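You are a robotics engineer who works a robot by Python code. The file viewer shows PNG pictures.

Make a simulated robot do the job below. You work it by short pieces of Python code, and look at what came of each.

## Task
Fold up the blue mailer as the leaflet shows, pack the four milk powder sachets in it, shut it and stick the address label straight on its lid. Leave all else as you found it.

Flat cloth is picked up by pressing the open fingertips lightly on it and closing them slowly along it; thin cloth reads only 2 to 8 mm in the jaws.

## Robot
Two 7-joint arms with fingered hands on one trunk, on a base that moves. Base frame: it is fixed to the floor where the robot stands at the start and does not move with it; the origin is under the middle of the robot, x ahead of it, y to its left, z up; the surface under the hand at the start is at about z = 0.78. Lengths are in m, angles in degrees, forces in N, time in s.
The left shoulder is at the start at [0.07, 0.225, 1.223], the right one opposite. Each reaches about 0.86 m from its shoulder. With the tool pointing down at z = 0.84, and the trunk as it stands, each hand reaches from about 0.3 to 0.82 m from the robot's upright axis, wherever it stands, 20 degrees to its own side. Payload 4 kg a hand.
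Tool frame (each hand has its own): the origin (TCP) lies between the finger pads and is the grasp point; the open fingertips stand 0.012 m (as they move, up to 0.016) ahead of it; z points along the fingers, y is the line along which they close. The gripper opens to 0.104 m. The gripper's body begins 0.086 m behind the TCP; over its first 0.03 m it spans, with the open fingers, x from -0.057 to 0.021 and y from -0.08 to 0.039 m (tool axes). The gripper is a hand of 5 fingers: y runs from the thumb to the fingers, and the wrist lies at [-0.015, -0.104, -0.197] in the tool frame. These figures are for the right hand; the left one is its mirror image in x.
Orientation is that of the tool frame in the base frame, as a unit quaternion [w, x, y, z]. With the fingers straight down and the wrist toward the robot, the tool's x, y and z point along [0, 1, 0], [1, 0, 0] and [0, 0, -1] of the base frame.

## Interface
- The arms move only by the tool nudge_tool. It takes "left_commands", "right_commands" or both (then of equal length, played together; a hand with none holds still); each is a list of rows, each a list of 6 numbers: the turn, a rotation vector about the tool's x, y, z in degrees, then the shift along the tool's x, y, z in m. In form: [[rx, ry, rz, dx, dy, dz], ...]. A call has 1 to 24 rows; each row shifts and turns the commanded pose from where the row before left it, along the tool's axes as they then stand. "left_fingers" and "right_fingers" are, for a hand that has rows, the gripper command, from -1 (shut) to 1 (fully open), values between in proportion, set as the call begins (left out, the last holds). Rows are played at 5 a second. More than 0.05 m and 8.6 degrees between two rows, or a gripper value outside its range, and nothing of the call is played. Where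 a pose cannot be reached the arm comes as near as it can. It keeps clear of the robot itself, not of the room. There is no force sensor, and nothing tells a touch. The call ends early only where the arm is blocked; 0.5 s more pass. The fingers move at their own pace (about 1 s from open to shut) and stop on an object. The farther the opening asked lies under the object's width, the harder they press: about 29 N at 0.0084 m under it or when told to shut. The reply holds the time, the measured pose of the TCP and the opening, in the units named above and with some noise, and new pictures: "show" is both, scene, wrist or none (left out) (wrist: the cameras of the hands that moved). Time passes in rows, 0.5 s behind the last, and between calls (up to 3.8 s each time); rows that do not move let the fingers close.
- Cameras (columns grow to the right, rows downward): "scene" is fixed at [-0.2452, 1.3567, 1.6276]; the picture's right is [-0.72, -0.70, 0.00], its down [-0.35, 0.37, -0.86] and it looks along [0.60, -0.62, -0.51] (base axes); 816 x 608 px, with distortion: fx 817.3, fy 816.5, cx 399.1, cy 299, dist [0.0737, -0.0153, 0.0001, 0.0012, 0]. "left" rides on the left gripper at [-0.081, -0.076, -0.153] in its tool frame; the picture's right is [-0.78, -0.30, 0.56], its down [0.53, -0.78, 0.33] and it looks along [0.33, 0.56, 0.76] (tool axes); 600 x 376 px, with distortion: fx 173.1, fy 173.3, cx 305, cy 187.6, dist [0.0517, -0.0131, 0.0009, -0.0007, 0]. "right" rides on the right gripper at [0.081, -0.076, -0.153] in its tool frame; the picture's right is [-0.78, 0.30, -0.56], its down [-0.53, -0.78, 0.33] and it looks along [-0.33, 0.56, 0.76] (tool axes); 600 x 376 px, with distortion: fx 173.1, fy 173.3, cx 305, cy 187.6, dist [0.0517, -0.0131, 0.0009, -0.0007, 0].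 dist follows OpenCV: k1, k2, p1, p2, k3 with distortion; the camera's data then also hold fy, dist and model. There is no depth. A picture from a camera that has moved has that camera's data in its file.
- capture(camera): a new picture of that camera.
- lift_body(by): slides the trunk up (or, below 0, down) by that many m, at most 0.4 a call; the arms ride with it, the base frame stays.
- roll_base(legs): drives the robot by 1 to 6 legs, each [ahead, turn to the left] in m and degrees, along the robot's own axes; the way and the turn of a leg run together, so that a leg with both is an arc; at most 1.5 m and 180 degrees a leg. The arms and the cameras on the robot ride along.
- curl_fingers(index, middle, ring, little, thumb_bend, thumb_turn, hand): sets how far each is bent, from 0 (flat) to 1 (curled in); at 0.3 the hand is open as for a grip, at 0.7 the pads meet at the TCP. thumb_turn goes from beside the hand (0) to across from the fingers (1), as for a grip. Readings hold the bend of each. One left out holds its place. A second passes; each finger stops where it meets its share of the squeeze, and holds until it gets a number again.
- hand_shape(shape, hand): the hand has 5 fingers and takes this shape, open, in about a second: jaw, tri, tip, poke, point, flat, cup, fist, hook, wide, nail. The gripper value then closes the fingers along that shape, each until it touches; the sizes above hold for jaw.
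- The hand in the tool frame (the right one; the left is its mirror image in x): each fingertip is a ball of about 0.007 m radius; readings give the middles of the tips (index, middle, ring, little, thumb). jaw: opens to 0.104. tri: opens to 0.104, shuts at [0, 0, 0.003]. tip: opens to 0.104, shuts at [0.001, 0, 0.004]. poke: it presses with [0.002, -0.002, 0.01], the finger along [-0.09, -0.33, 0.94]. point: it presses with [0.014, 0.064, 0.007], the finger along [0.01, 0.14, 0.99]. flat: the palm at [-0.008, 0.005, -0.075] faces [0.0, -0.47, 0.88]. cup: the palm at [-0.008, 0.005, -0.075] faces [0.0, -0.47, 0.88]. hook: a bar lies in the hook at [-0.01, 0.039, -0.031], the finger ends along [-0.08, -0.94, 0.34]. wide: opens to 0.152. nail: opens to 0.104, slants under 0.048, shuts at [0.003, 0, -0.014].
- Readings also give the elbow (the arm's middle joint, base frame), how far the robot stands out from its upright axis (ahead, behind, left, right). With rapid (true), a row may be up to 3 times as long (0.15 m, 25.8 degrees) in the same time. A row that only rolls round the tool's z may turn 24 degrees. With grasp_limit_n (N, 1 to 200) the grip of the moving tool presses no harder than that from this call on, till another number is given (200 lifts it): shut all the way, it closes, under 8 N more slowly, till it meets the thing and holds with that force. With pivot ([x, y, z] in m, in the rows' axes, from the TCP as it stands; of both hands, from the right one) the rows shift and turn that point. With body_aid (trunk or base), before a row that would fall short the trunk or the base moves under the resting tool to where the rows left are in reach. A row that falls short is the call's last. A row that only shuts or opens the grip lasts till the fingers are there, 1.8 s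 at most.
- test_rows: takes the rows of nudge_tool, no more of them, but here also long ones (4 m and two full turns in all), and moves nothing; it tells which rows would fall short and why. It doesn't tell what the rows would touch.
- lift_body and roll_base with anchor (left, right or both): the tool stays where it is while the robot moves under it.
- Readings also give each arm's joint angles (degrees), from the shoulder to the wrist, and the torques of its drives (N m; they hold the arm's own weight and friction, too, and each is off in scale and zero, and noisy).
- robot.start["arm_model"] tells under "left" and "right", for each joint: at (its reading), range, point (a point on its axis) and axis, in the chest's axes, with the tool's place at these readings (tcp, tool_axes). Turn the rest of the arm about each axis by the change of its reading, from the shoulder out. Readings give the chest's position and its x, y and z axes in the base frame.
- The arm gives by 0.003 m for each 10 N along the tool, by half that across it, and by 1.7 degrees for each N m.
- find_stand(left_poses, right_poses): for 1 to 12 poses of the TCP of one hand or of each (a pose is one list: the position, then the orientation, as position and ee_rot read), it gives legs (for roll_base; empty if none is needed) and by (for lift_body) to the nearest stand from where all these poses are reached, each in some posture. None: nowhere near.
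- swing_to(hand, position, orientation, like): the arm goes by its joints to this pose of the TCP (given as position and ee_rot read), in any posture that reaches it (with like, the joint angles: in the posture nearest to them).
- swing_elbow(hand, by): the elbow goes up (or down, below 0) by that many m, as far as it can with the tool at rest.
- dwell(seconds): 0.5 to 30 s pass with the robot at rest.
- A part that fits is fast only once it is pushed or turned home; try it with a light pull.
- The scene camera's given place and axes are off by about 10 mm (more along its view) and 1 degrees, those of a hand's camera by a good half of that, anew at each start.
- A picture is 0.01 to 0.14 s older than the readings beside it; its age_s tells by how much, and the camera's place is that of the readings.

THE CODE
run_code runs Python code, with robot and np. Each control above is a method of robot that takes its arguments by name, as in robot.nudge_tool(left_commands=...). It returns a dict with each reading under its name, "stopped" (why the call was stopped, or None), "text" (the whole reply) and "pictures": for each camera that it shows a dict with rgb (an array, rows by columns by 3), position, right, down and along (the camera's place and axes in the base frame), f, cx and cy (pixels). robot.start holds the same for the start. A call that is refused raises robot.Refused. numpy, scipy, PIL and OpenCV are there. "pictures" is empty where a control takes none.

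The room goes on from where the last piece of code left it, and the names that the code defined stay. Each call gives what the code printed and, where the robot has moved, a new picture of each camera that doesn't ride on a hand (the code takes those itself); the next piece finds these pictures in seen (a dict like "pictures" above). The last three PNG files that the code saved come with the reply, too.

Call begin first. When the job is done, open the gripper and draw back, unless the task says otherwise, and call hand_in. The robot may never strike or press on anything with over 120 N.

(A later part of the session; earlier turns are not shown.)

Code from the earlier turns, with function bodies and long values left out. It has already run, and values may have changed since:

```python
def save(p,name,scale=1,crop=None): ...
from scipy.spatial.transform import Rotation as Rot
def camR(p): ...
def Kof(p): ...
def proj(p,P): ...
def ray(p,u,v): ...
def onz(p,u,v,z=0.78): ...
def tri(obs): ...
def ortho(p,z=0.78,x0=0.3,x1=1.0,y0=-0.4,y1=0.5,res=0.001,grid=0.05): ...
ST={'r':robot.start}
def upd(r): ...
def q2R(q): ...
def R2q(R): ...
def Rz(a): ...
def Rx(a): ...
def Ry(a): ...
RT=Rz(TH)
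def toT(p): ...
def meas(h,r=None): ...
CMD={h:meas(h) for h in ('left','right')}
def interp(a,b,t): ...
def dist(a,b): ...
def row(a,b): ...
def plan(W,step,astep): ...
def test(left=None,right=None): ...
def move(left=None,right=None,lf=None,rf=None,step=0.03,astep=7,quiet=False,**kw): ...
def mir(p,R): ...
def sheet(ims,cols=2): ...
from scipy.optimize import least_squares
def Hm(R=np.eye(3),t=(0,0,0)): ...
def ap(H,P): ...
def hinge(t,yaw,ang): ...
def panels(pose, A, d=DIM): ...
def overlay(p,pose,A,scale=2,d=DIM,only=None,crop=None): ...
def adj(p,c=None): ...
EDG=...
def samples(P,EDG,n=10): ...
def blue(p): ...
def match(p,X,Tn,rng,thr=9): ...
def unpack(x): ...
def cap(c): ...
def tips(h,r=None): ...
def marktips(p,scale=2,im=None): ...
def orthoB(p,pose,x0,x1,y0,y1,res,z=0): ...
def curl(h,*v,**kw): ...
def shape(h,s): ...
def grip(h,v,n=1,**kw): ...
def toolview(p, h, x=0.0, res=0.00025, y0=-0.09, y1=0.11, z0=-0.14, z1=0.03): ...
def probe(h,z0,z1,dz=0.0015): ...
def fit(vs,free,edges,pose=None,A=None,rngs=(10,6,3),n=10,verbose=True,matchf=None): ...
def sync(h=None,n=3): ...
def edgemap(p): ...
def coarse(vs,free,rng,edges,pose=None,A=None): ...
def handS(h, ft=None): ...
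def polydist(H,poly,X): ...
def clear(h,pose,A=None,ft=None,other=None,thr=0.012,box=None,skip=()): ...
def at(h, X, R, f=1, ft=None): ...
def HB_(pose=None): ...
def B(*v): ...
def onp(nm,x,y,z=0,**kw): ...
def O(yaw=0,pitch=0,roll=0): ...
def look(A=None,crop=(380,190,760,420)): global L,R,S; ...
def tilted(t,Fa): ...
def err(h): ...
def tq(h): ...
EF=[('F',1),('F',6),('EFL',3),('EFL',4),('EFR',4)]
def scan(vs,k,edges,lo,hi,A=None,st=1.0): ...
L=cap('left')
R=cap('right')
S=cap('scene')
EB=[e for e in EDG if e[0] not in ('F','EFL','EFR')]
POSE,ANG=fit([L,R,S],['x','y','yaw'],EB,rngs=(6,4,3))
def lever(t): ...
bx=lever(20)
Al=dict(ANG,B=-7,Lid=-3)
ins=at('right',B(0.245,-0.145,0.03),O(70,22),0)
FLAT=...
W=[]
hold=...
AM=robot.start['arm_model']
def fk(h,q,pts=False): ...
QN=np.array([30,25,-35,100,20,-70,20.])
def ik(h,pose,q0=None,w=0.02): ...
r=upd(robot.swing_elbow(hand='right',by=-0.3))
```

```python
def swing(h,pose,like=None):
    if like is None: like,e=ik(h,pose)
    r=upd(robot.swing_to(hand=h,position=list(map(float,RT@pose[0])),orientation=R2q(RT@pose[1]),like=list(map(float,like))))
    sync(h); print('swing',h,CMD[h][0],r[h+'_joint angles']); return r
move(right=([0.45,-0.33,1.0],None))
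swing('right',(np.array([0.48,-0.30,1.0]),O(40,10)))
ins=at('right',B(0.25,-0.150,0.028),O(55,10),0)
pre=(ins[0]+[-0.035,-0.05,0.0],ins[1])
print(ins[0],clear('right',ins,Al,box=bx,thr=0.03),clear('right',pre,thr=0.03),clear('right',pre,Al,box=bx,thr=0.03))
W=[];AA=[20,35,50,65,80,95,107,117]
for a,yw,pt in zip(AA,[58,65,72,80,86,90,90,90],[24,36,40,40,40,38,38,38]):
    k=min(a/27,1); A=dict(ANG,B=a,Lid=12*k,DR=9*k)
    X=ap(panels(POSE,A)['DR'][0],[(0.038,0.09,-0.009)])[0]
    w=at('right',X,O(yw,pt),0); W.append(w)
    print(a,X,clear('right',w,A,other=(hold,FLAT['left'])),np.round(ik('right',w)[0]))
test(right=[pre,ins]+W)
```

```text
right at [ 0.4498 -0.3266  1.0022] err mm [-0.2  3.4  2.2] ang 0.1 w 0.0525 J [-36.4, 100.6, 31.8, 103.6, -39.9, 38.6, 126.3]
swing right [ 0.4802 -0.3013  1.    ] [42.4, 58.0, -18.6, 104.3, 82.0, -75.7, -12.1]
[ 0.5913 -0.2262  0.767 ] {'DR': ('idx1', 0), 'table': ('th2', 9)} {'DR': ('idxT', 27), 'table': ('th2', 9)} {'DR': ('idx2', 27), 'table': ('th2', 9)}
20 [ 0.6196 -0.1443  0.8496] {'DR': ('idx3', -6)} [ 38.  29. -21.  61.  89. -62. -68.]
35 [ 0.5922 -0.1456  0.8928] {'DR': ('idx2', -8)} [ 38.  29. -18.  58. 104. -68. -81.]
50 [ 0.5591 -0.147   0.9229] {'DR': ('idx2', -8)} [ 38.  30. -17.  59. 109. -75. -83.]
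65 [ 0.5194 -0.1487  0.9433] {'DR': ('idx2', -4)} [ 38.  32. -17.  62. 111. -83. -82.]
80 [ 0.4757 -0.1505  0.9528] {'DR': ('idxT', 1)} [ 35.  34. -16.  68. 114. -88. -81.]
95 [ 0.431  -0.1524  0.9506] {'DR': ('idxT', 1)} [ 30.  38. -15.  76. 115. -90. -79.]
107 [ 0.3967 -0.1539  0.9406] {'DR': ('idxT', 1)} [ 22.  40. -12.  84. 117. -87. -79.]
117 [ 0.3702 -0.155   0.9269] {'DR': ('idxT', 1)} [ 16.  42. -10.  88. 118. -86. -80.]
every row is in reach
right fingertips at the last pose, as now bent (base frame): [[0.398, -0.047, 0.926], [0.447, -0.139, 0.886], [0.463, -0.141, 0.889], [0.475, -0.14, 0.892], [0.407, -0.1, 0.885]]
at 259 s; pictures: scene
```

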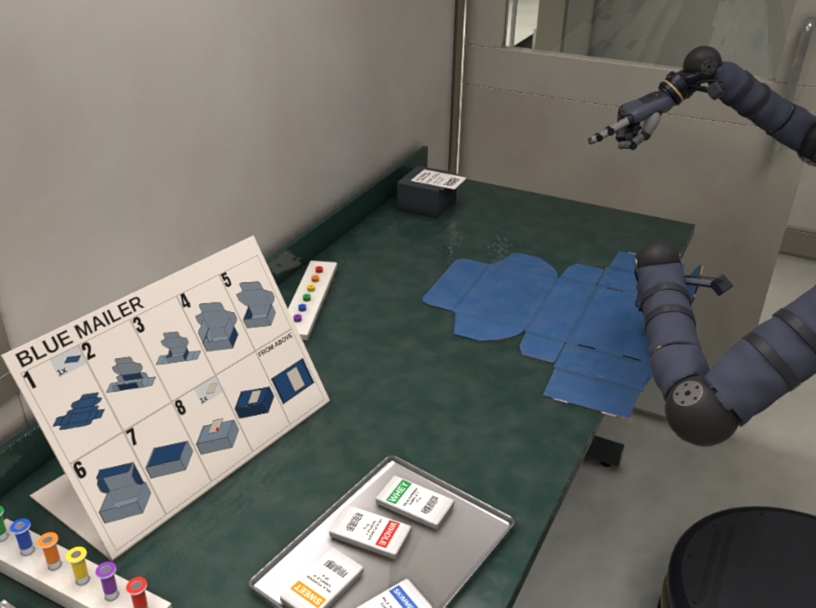

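```python
move(right=(pre[0]+[0,0,0.06],pre[1])); move(right=pre,step=0.015)
pL,RL=CMD['left']
for z in [0.790,0.786,0.782,0.778]:
    move(left=([pL[0]+0.0005,pL[1],z],RL),step=0.002,quiet=True); print(z,err('left'),tq('left'),tips('left')[[0,4]].round(4).tolist())
L=cap('left');R=cap('right');S=cap('scene')
save(overlay(S,lever(18),Al,3,crop=(380,190,760,420)),'b.png'); save(overlay(R,lever(18),Al),'a.png')
```

```text
right at [ 0.5573 -0.2772  0.8277] err mm [ 0.9 -1.1  0.7] ang 0.3 w 0.0522 J [42.0, 40.0, -27.4, 72.8, 82.8, -68.6, -49.8]
right at [ 0.5559 -0.2759  0.766 ] err mm [-0.4  0.3 -1. ] ang 0.3 w 0.0522 J [38.0, 37.0, -27.4, 67.2, 82.7, -64.0, -56.9]
0.79 [-1.1  1.3 -0.5] [ 8.78  1.93  4.64  3.54  0.32  0.38 -0.03] [[0.3061, -0.0345, 0.7877], [0.3013, 0.084, 0.7883]]
0.786 [ 0.3 -0.   0.8] [ 8.89  3.54  4.48  3.27 -0.24 -0.22 -0.07] [[0.3061, -0.0308, 0.7833], [0.303, 0.0825, 0.7849]]
0.782 [-1.4  0.1 -0.5] [ 9.83  3.    4.89  3.   -0.21 -0.14  0.05] [[0.304, -0.027, 0.7783], [0.3012, 0.0826, 0.7795]]
0.778 [-1.8 -1.  -0.1] [ 9.5   2.95  5.04  3.27 -0.33  0.05  0.03] [[0.3039, -0.0278, 0.7738], [0.3009, 0.0816, 0.776]]
at 270 s; pictures: scene, b.png, a.png
```

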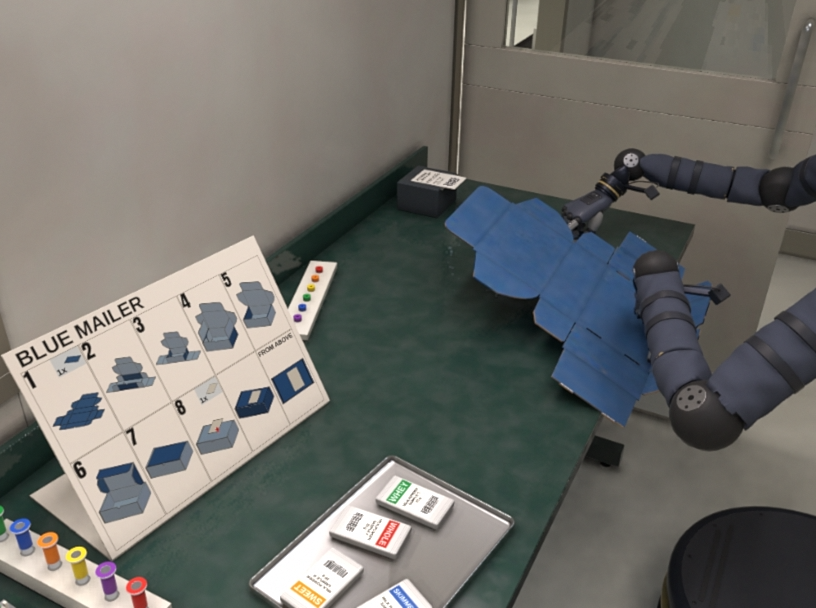

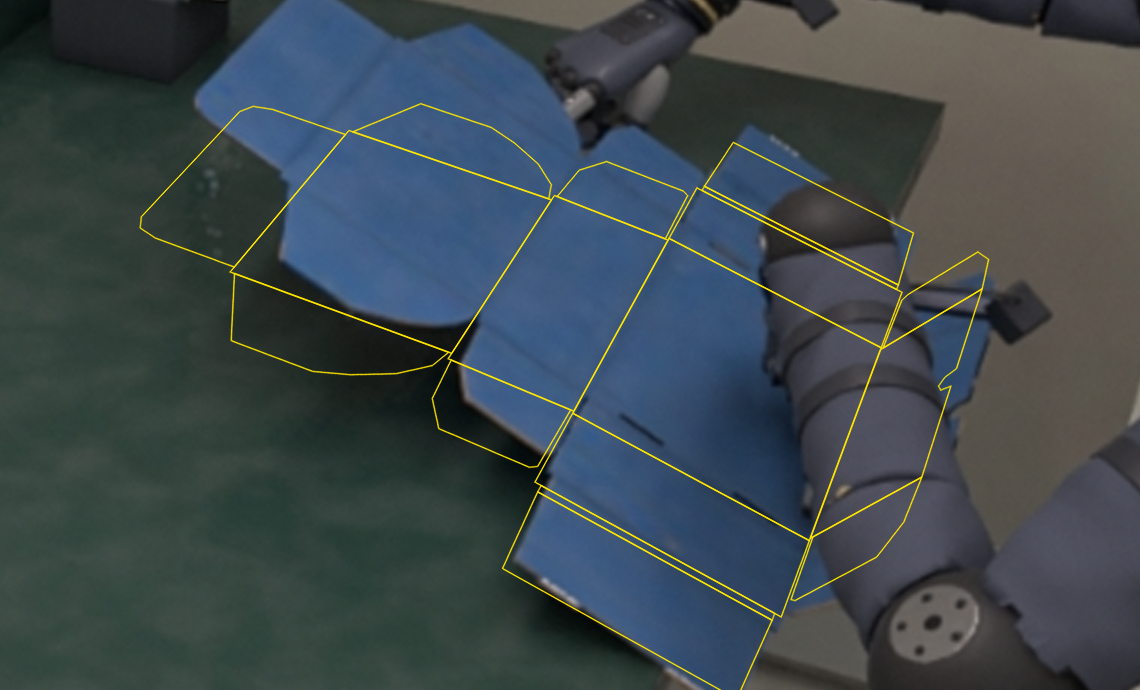

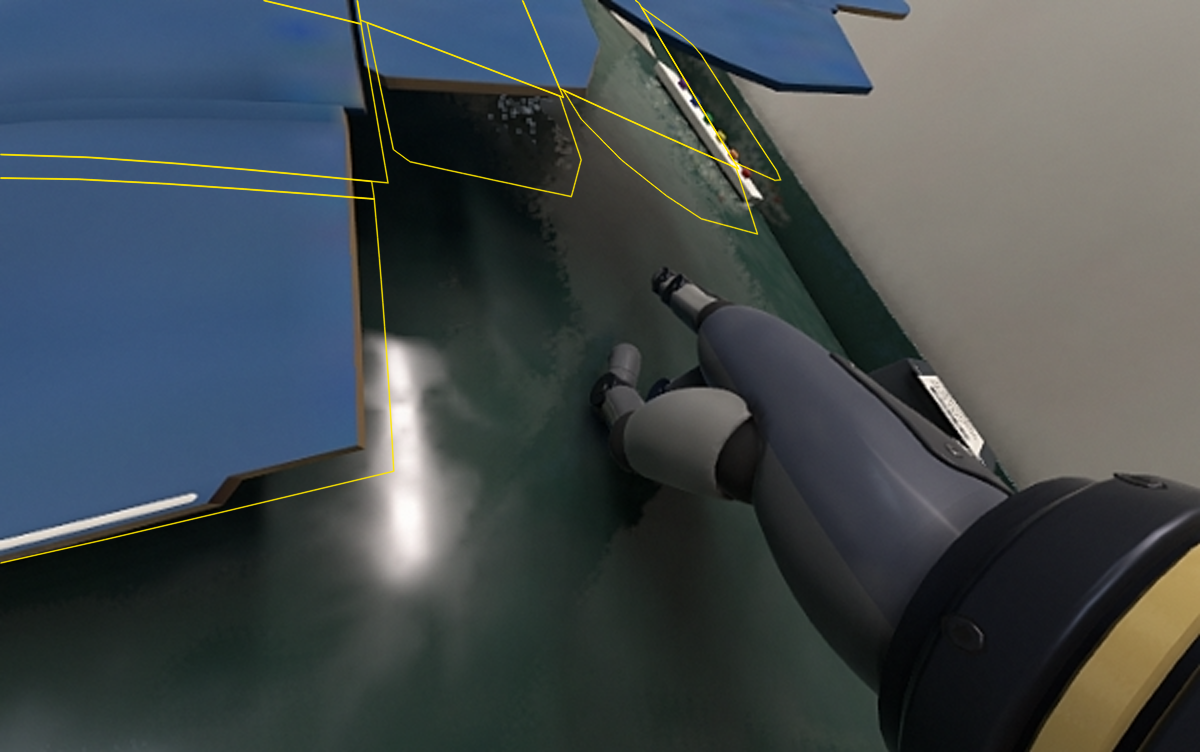

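```python
ins=at('right',B(0.255,-0.140,0.032),O(55,16),0); print(clear('right',ins,thr=0.03))
move(right=ins,step=0.012)
move(left=([pL[0]+0.002,pL[1],0.80],RL),step=0.002)
move(left=([pL[0]+0.012,pL[1],0.83],RL),step=0.008)
move(left=([pL[0]+0.012,pL[1]+0.02,0.92],RL))
shape('left','flat')
move(left=(hold[0]+[-0.01,0.03,0.13],hold[1]))
L=cap('left');R=cap('right');S=cap('scene')
save(overlay(S,lever(10),ANG,3,crop=(380,190,760,420)),'b.png'); save(np.vstack([overlay(L,lever(10),ANG),overlay(R,lever(10),ANG)]),'a.png')
```

```text
{'DR': ('thT', 10), 'table': ('th2', 3)}
right at [ 0.599  -0.2105  0.7613] err mm [ 0.3  1.4 -0.3] ang 0.3 w 0.0522 J [42.1, 27.5, -27.8, 58.2, 82.2, -59.0, -60.7]
left at [0.3061 0.0232 0.7985] err mm [-0.4 -0.1 -1.5] ang 0.2 w 0.0976 J [39.8, 35.3, -59.8, 118.4, 66.4, -69.5, -21.3]
left at [0.3158 0.0236 0.829 ] err mm [-0.7  0.2 -1. ] ang 0.2 w 0.0976 J [43.6, 34.6, -57.8, 118.8, 69.9, -72.8, -19.7]
left at [0.3166 0.0443 0.9179] err mm [ 0.1  0.9 -2.1] ang 0.2 w 0.0976 J [52.2, 36.4, -51.2, 123.6, 80.4, -80.9, -14.1]
left at [0.2953 0.0244 0.9069] err mm [-0.3 -0.2 -2.5] ang 0.1 w 0.0002 J [62.9, 21.4, -73.6, 136.1, 40.9, -115.3, 88.8]
at 283 s; pictures: scene, b.png, a.png
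```

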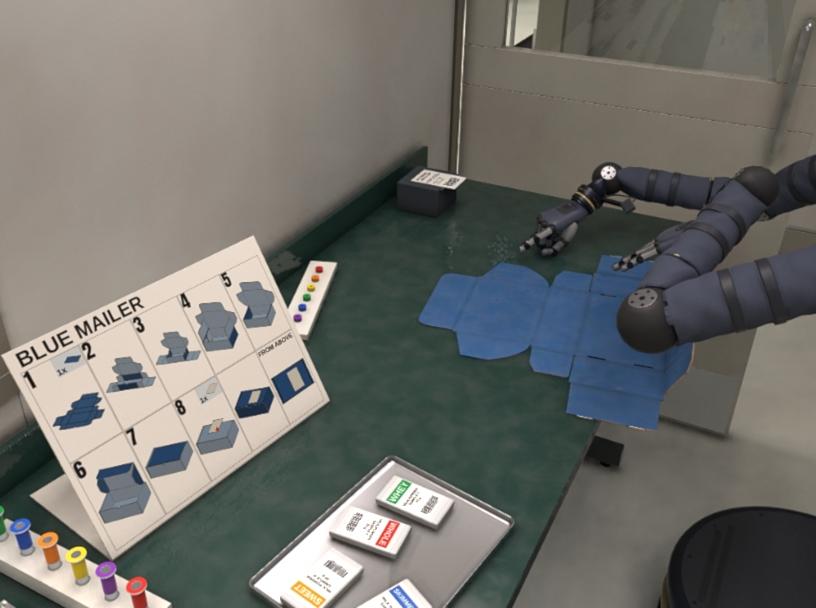

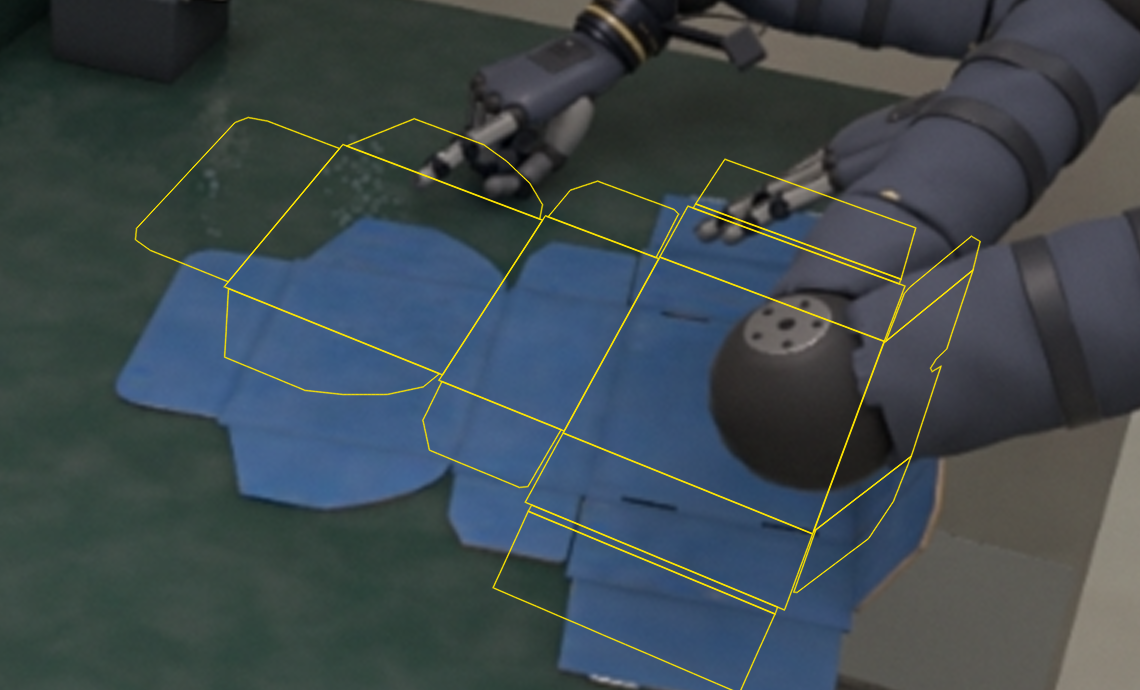

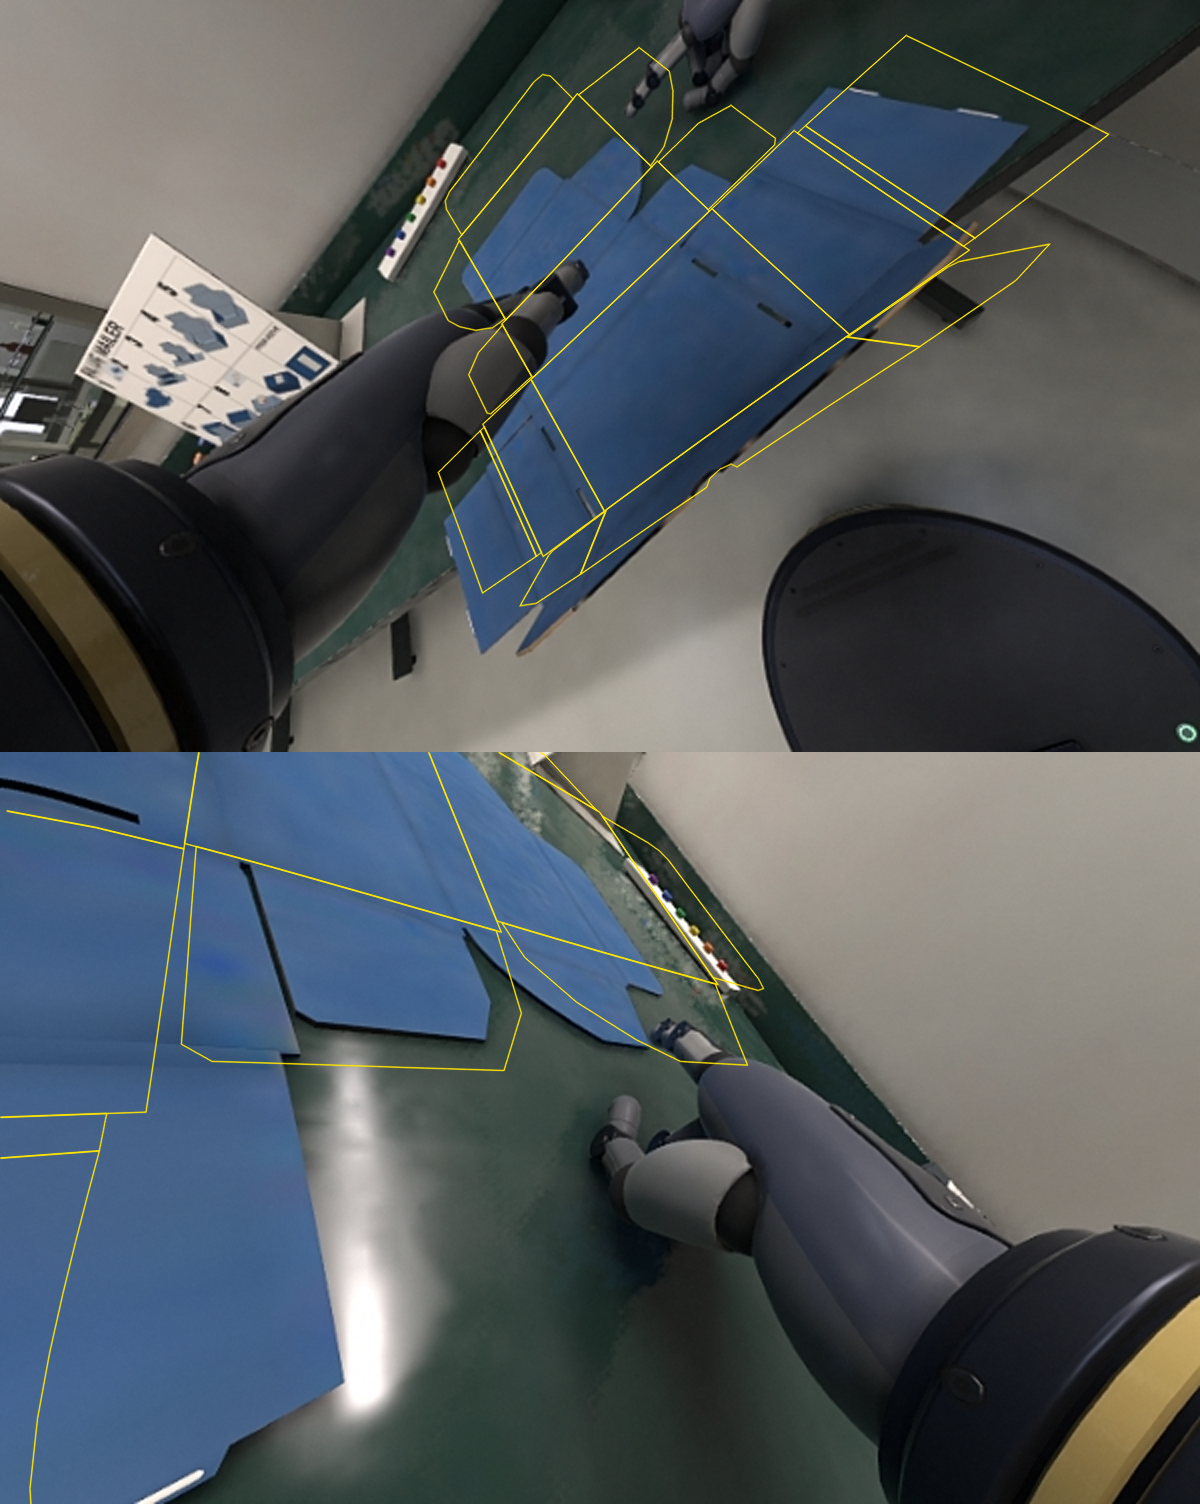

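```python
POSE=np.array([0.378,0.03,0.782,14.])
POSE,ANG=coarse([L,S],['x','y','yaw'],[0.03,0.04,8],EB)
POSE,ANG=fit([L,R,S],['x','y','yaw'],EB,rngs=(6,4,3))
print(scan([L,S],'F',EF,40,100))
look()
```

```text
fit n 288 med 0.39 {'x': 0.3687, 'y': 0.0176, 'yaw': 10.5}
[(5.71, 66.0), (6.15, 67.0), (6.33, 65.0)]
at 283 s; pictures: a.png, b.png
```

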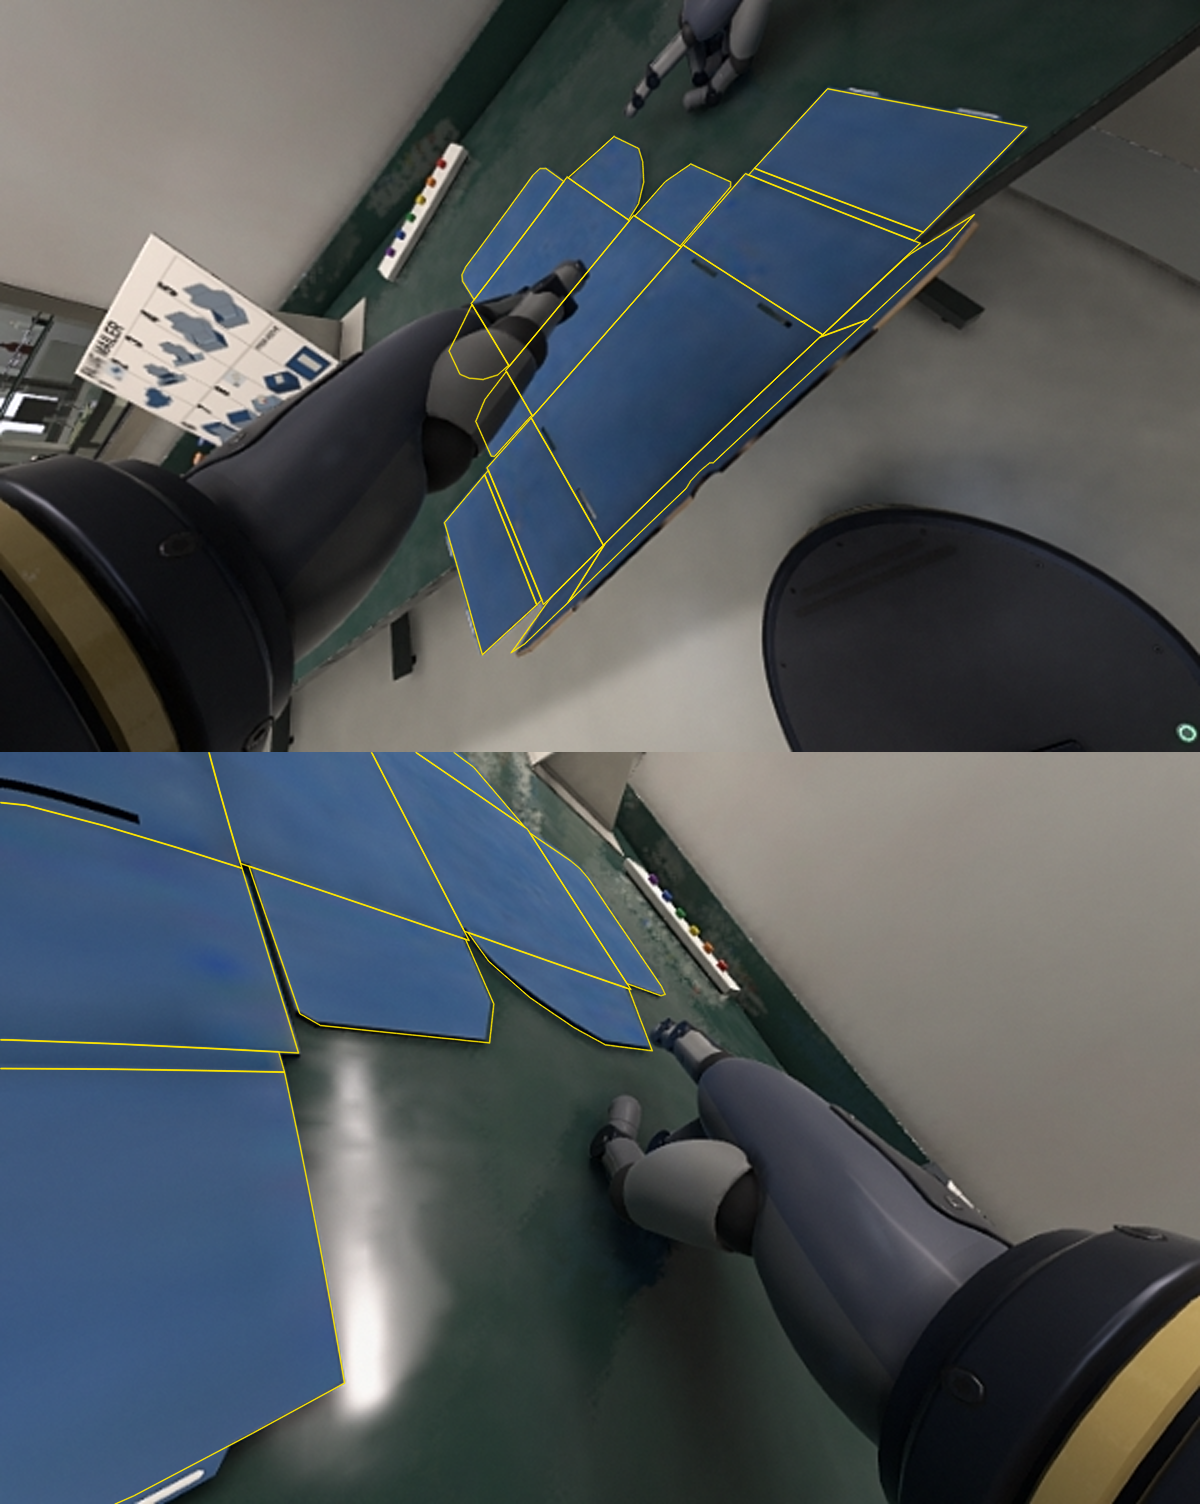

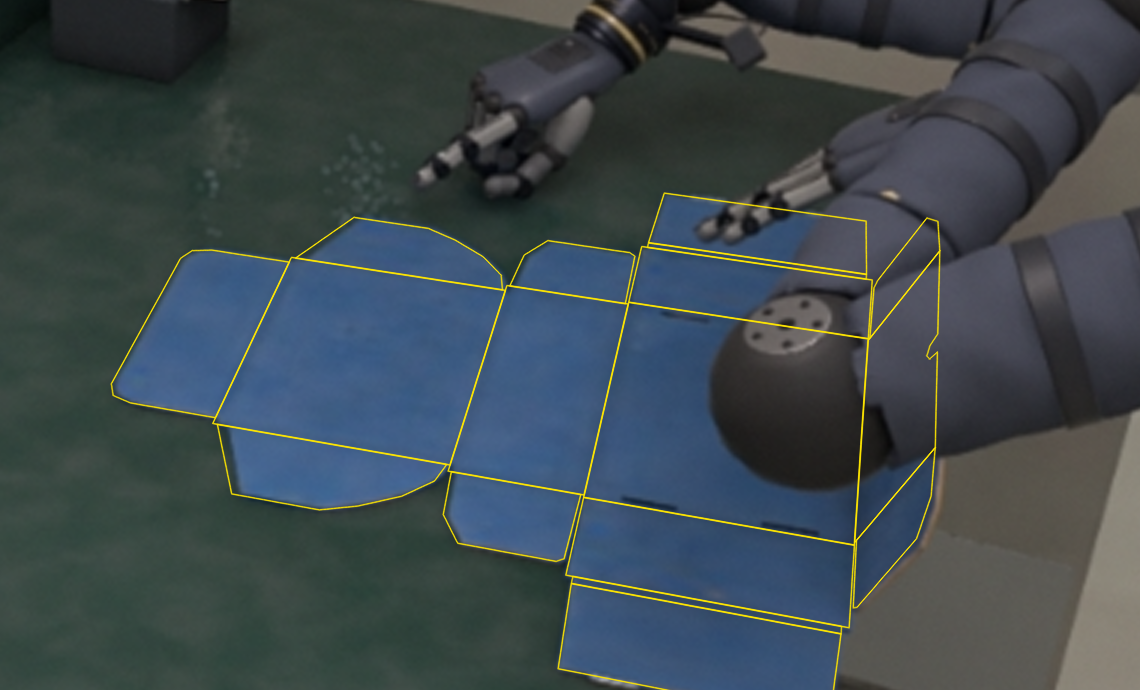

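```python
ANG['F']=66
move(right=(CMD['right'][0]+[-0.02,-0.09,0.08],None))
shape('left','jaw'); grip('left',0,3)
g=(onp('F',0.052,-0.03,0),O(POSE[3],24)); up=g[0]-0.06*g[1][:,2]
print(g[0],clear('left',g,thr=0.03),np.round(ik('left',g)[0]))
test(left=[(up,g[1]),g])
move(left=(up,g[1])); move(left=g,step=0.012)
r=grip('left',-1,6,grasp_limit_n=25); print(r['left_width'],r['left_fingertips'],err('left'))
look()
```

```text
right at [ 0.5774 -0.3026  0.8421] err mm [-1.3 -0.7  0.5] ang 0.2 w 0.0508 J [43.7, 39.3, -23.7, 64.7, 88.9, -68.9, -58.9]
[0.2663 0.0292 0.8295] {'F': ('idxT', 26)} [   4.   12.  -72.  134.  -55. -103.   59.]
left hand would fall short: row 1, 2 (row 1: the arm would meet the robot's body; short by 0.02 m and 11.0 degrees; the last pose is in reach with the trunk moved by 0.05 m; with body_aid the robot looks for a place from which the rows are in reach)
left fingertips at the last pose, as now bent (base frame): [[0.278, 0.11, 0.838], [0.271, 0.125, 0.838], [0.263, 0.14, 0.842], [0.254, 0.151, 0.853], [0.22, 0.088, 0.811]]
left at [0.2605 0.0242 0.8922] err mm [18.2 -0.6  7.9] ang 11.2 w 0.0521 J [94.6, 2.3, -113.8, 142.3, 46.1, -115.5, 144.3]
left at [0.2753 0.0269 0.8318] err mm [ 9.  -2.3  2.3] ang 11.3 w 0.052 J [90.6, 1.5, -125.2, 136.4, 36.1, -109.5, 146.3]
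0.0001 [[-0.0108, 0.0047, 0.0046], [0.0072, 0.0028, 0.0037], [0.0281, -0.0022, -0.001], [0.0425, 0.0015, -0.0119], [-0.0042, -0.008, 0.0027]] [ 8.2 -0.5  2.5]
at 294 s; pictures: scene, a.png, b.png
```

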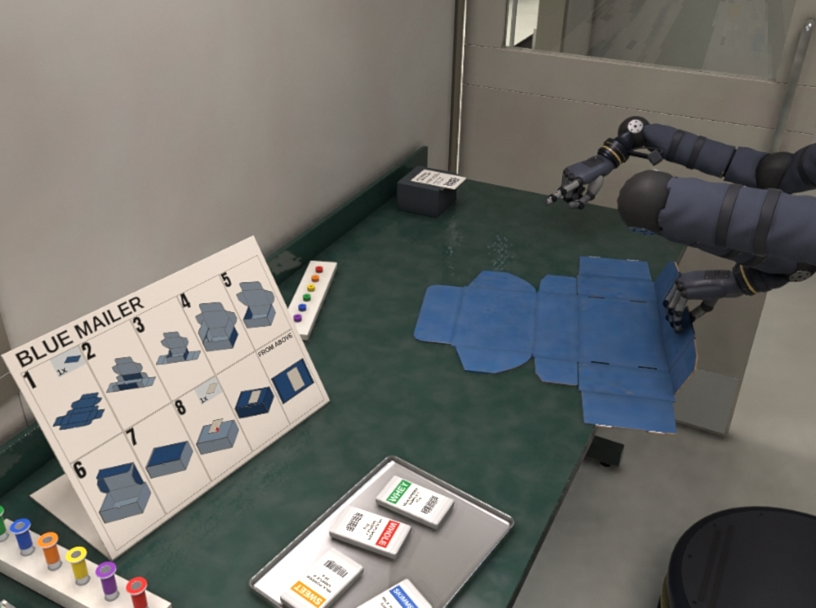

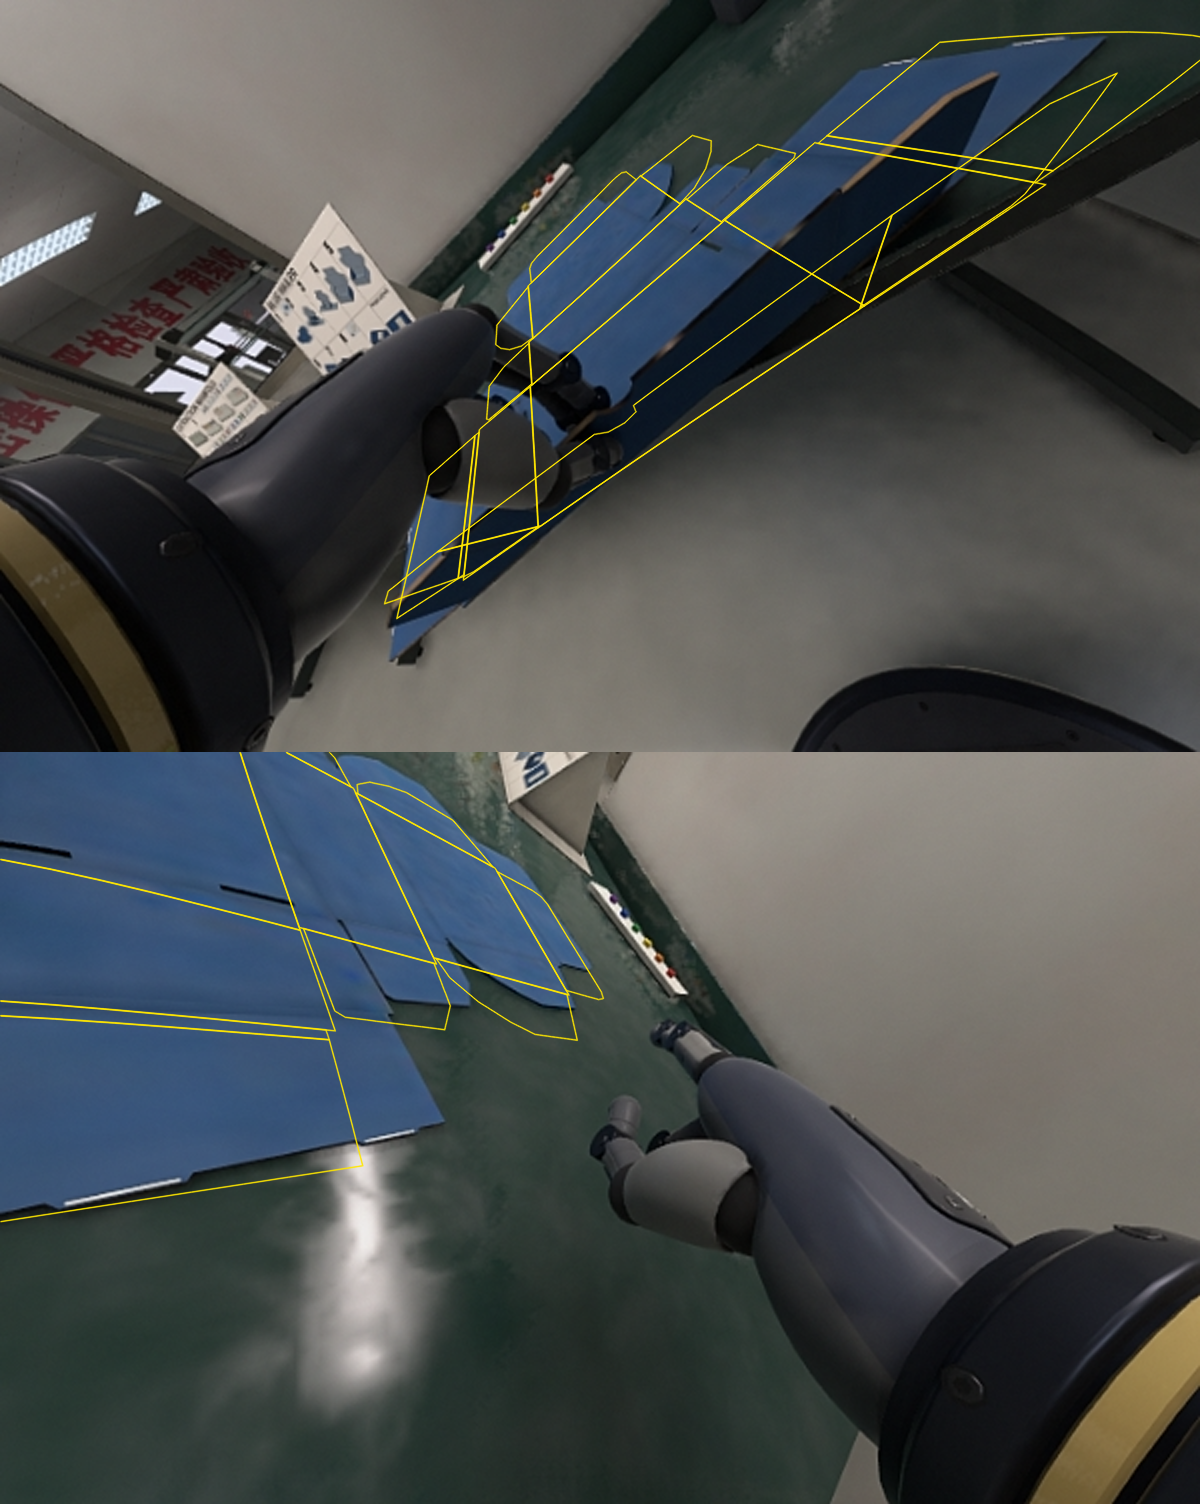

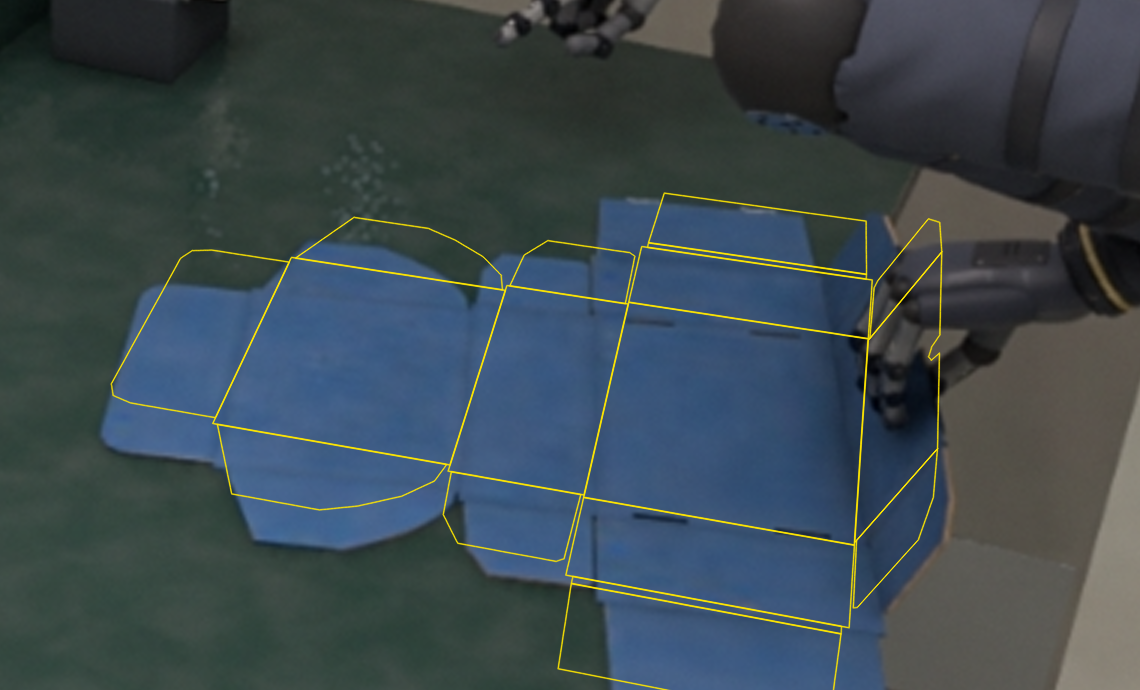

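```python
class Abort(Exception): pass
def move(left=None,right=None,lf=None,rf=None,step=0.03,astep=7,quiet=False,check=True,**kw):
    W={h:w for h,w in (('left',left),('right',right)) if w is not None}
    W={h:([w] if isinstance(w,tuple) else w) for h,w in W.items()}
    P=plan(W,step,astep); n=len(next(iter(P.values())))-1; i=0
    while i<n:
        j=min(n,i+24)
        a={h+'_commands':[row(P[h][k],P[h][k+1]) for k in range(i,j)] for h in W}
        if check:
            t=robot.test_rows(**a)['text']
            if 'every row is in reach' not in t: raise Abort(t[:500])
        if lf is not None: a['left_fingers']=float(lf)
        if rf is not None: a['right_fingers']=float(rf)
        r=upd(robot.nudge_tool(**a,**kw))
        for h in W: CMD[h]=P[h][j]
        if r.get('stopped') or not r['text'].startswith('time'):
            print(r['text'][:400])
        if r.get('stopped'):
            for h in W: sync(h)
            raise Abort('stopped')
        i=j
    for h in W:
        m=meas(h); e=dist(m,P[h][-1])
        if not quiet or e[1]>4: print(h,'at',m[0],'err',np.round((m[0]-P[h][-1][0])*1000,1),'ang %.1f'%e[1],'w',ST['r'][h+'_width'],'J',np.round(ST['r'][h+'_joint angles']).astype(int).tolist())
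        if e[1]>6: raise Abort('pose error')
    return True
print(ST['r']['text'][-300:])
r=upd(robot.lift_body(by=0.08,anchor='left')); print(r['left_joint angles'],meas('left')[0])
r=upd(robot.roll_base(legs=[[-0.10,0]],anchor='left')); print(r['left_joint angles'],meas('left')[0])
r=upd(robot.swing_elbow(hand='left',by=-0.3)); print(r['left_joint angles'],meas('left')[0],r['left_elbow'])
sync()
L=cap('left');R=cap('right');S=cap('scene')
POSE=np.array([0.372,0.03,0.782,18.])
POSE,ANG=coarse([R,S],['x','y','yaw'],[0.03,0.04,8],EB)
POSE,ANG=fit([R,S],['x','y','yaw'],EB,rngs=(6,4,3))
look()
```

```text
urn about the tool's z of: [110.0, -30.0]
trunk travel left (down, up): [-0.635, 0.305]
robot x, y, heading: [-0.0703, -0.0184, 15.9]
stands out: [0.699, 0.27, 0.308, 0.504]
chest position: [-0.0673, -0.0192, 1.1398]
chest axes: [[0.9614, 0.2752, -0.0001], [-0.2752, 0.9614, 0.0], [0.0001, 0.0, 1.0]]
[81.9, -1.2, -135.4, 126.9, 26.6, -106.0, 149.3] [0.274  0.0284 0.8315]
[89.2, 5.2, -134.3, 116.4, 26.6, -88.1, 139.4] [0.2738 0.0263 0.8319]
[11.5, 12.1, -54.4, 116.3, -27.7, -87.1, 56.9] [0.2732 0.027  0.8334] [-0.1015, 0.2611, 0.8998]
fit n 238 med 0.31 {'x': 0.3722, 'y': 0.0331, 'yaw': 19.3}
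at 302 s; pictures: scene, a.png, b.png
```

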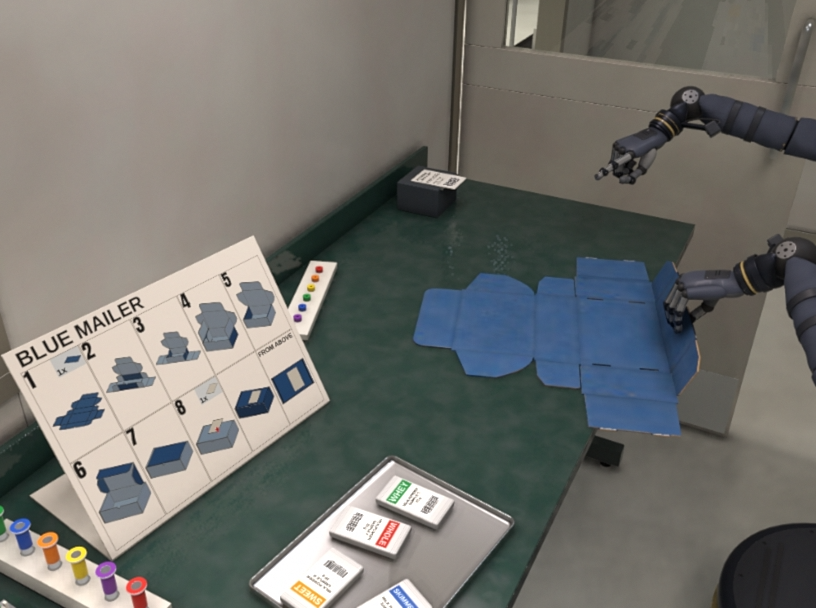

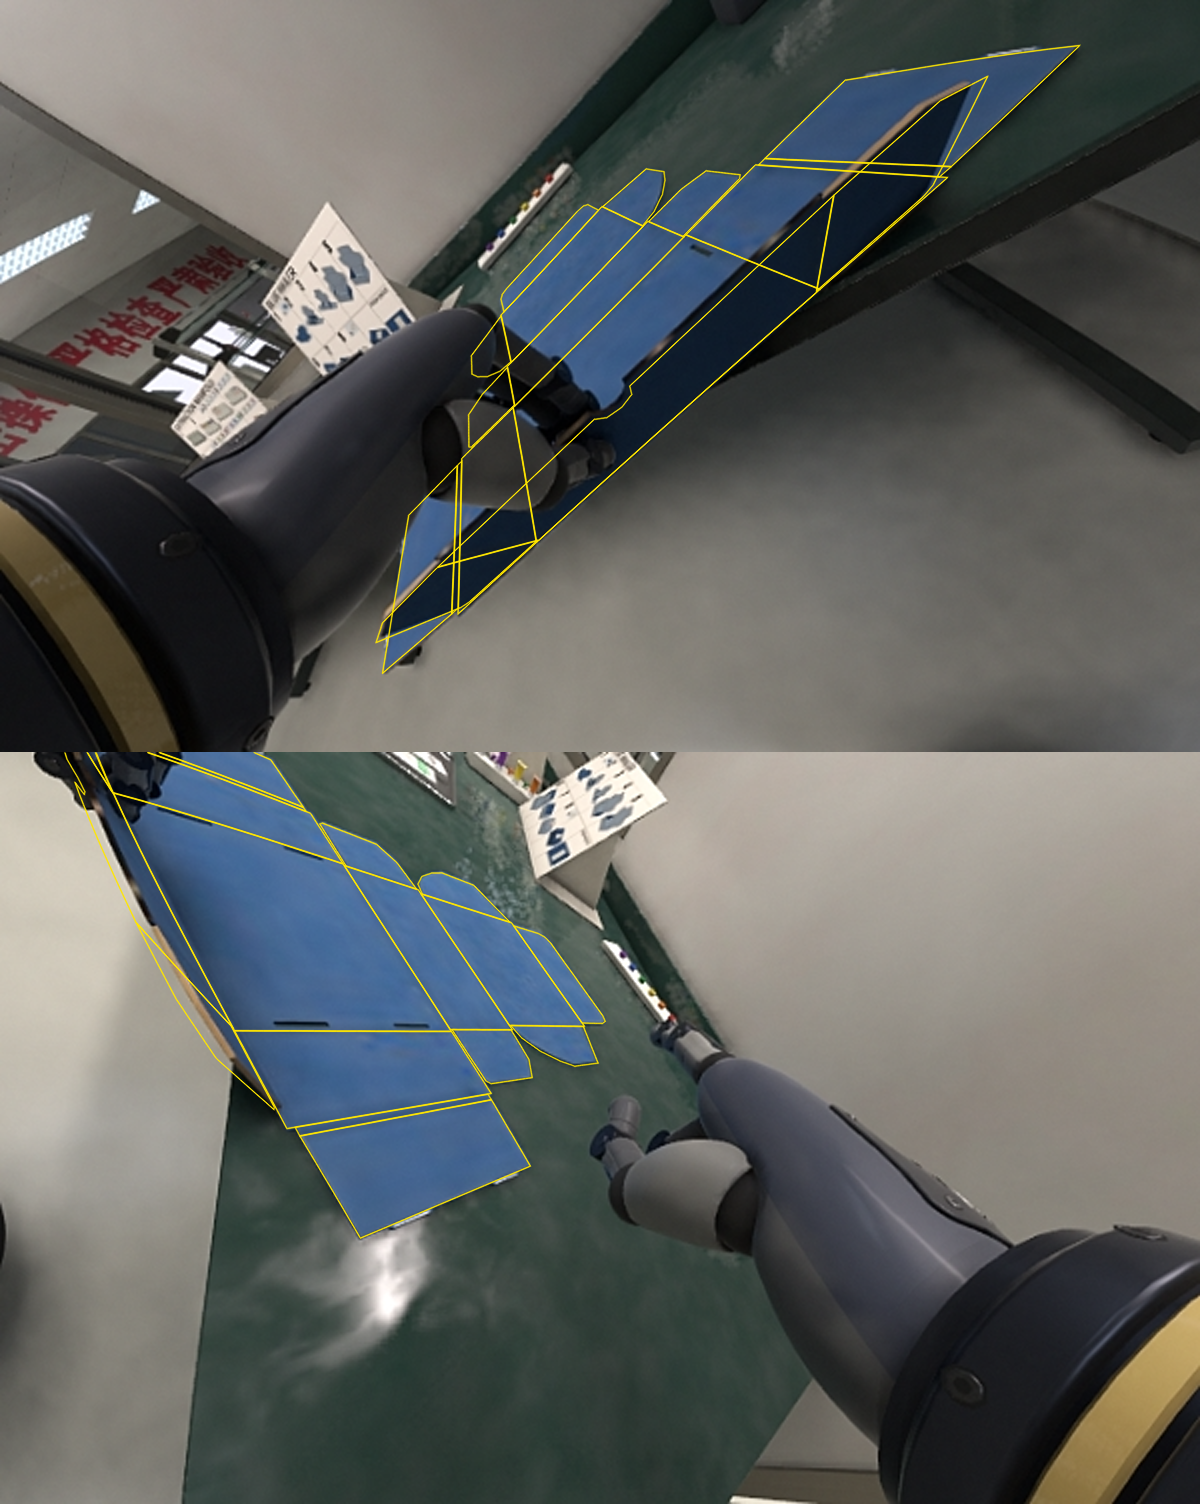

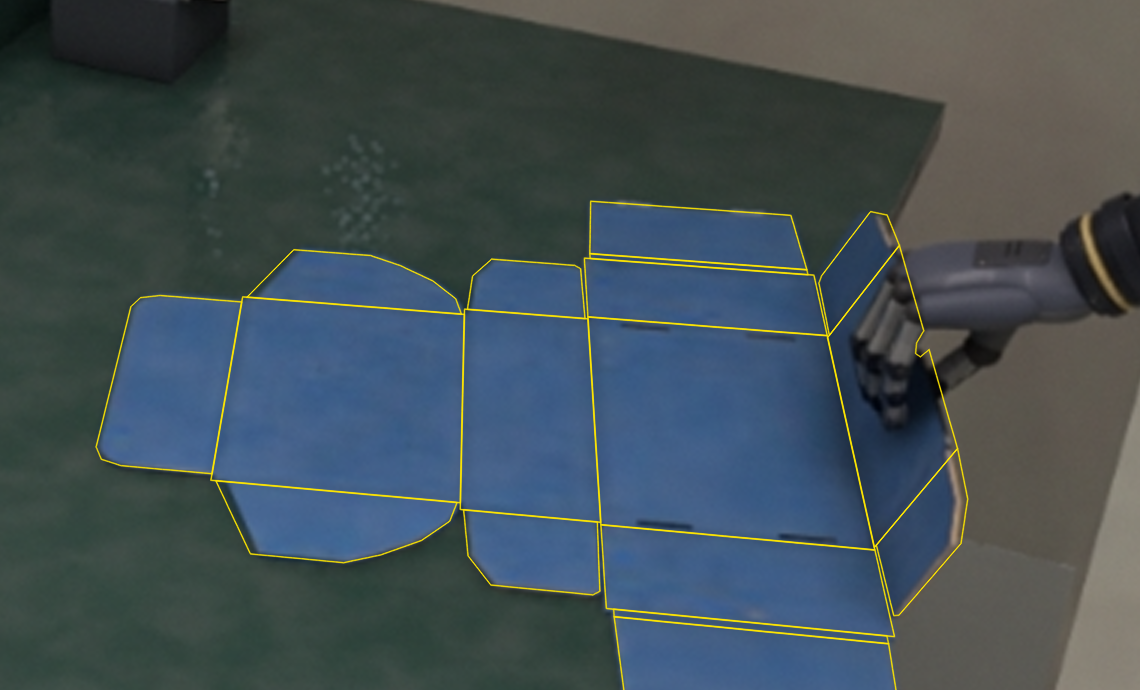

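```python
def carry(h,target,step=0.008,astep=2):
    Hn=HB_(target)@np.linalg.inv(HB_()); p,R_=CMD[h]
    move(**{h:(ap(Hn,p)[0],Hn[:3,:3]@R_)},step=step,astep=astep)
carry('left',np.array([0.378,-0.012,0.782,-1.0]))
grip('left',0,4)
move(left=(CMD['left'][0]+[-0.02,0,0.06],None),step=0.012)
POSE=np.array([0.378,-0.012,0.782,0.])
L=cap('left');R=cap('right');S=cap('scene')
POSE,ANG=coarse([L,R,S],['x','y','yaw'],[0.015,0.015,6],EB)
POSE,ANG=fit([L,R,S],['x','y','yaw'],EB,rngs=(6,4,3))
print(scan([L,R,S],'F',EF,40,100))
look()
```

```text
left at [0.2837 0.0173 0.8328] err [ 0.8  0.7 -0.6] ang 0.2 w 0.0001 J [16, 21, -54, 118, -11, -73, 46]
left at [0.265  0.0174 0.8913] err [ 2.1  0.8 -2.1] ang 0.4 w 0.0518 J [18, 20, -54, 128, -8, -85, 43]
fit n 320 med 0.30 {'x': 0.3792, 'y': -0.006, 'yaw': 1.7}
[(7.4, 69.0), (7.46, 68.0), (8.86, 70.0)]
at 309 s; pictures: scene, a.png, b.png
```

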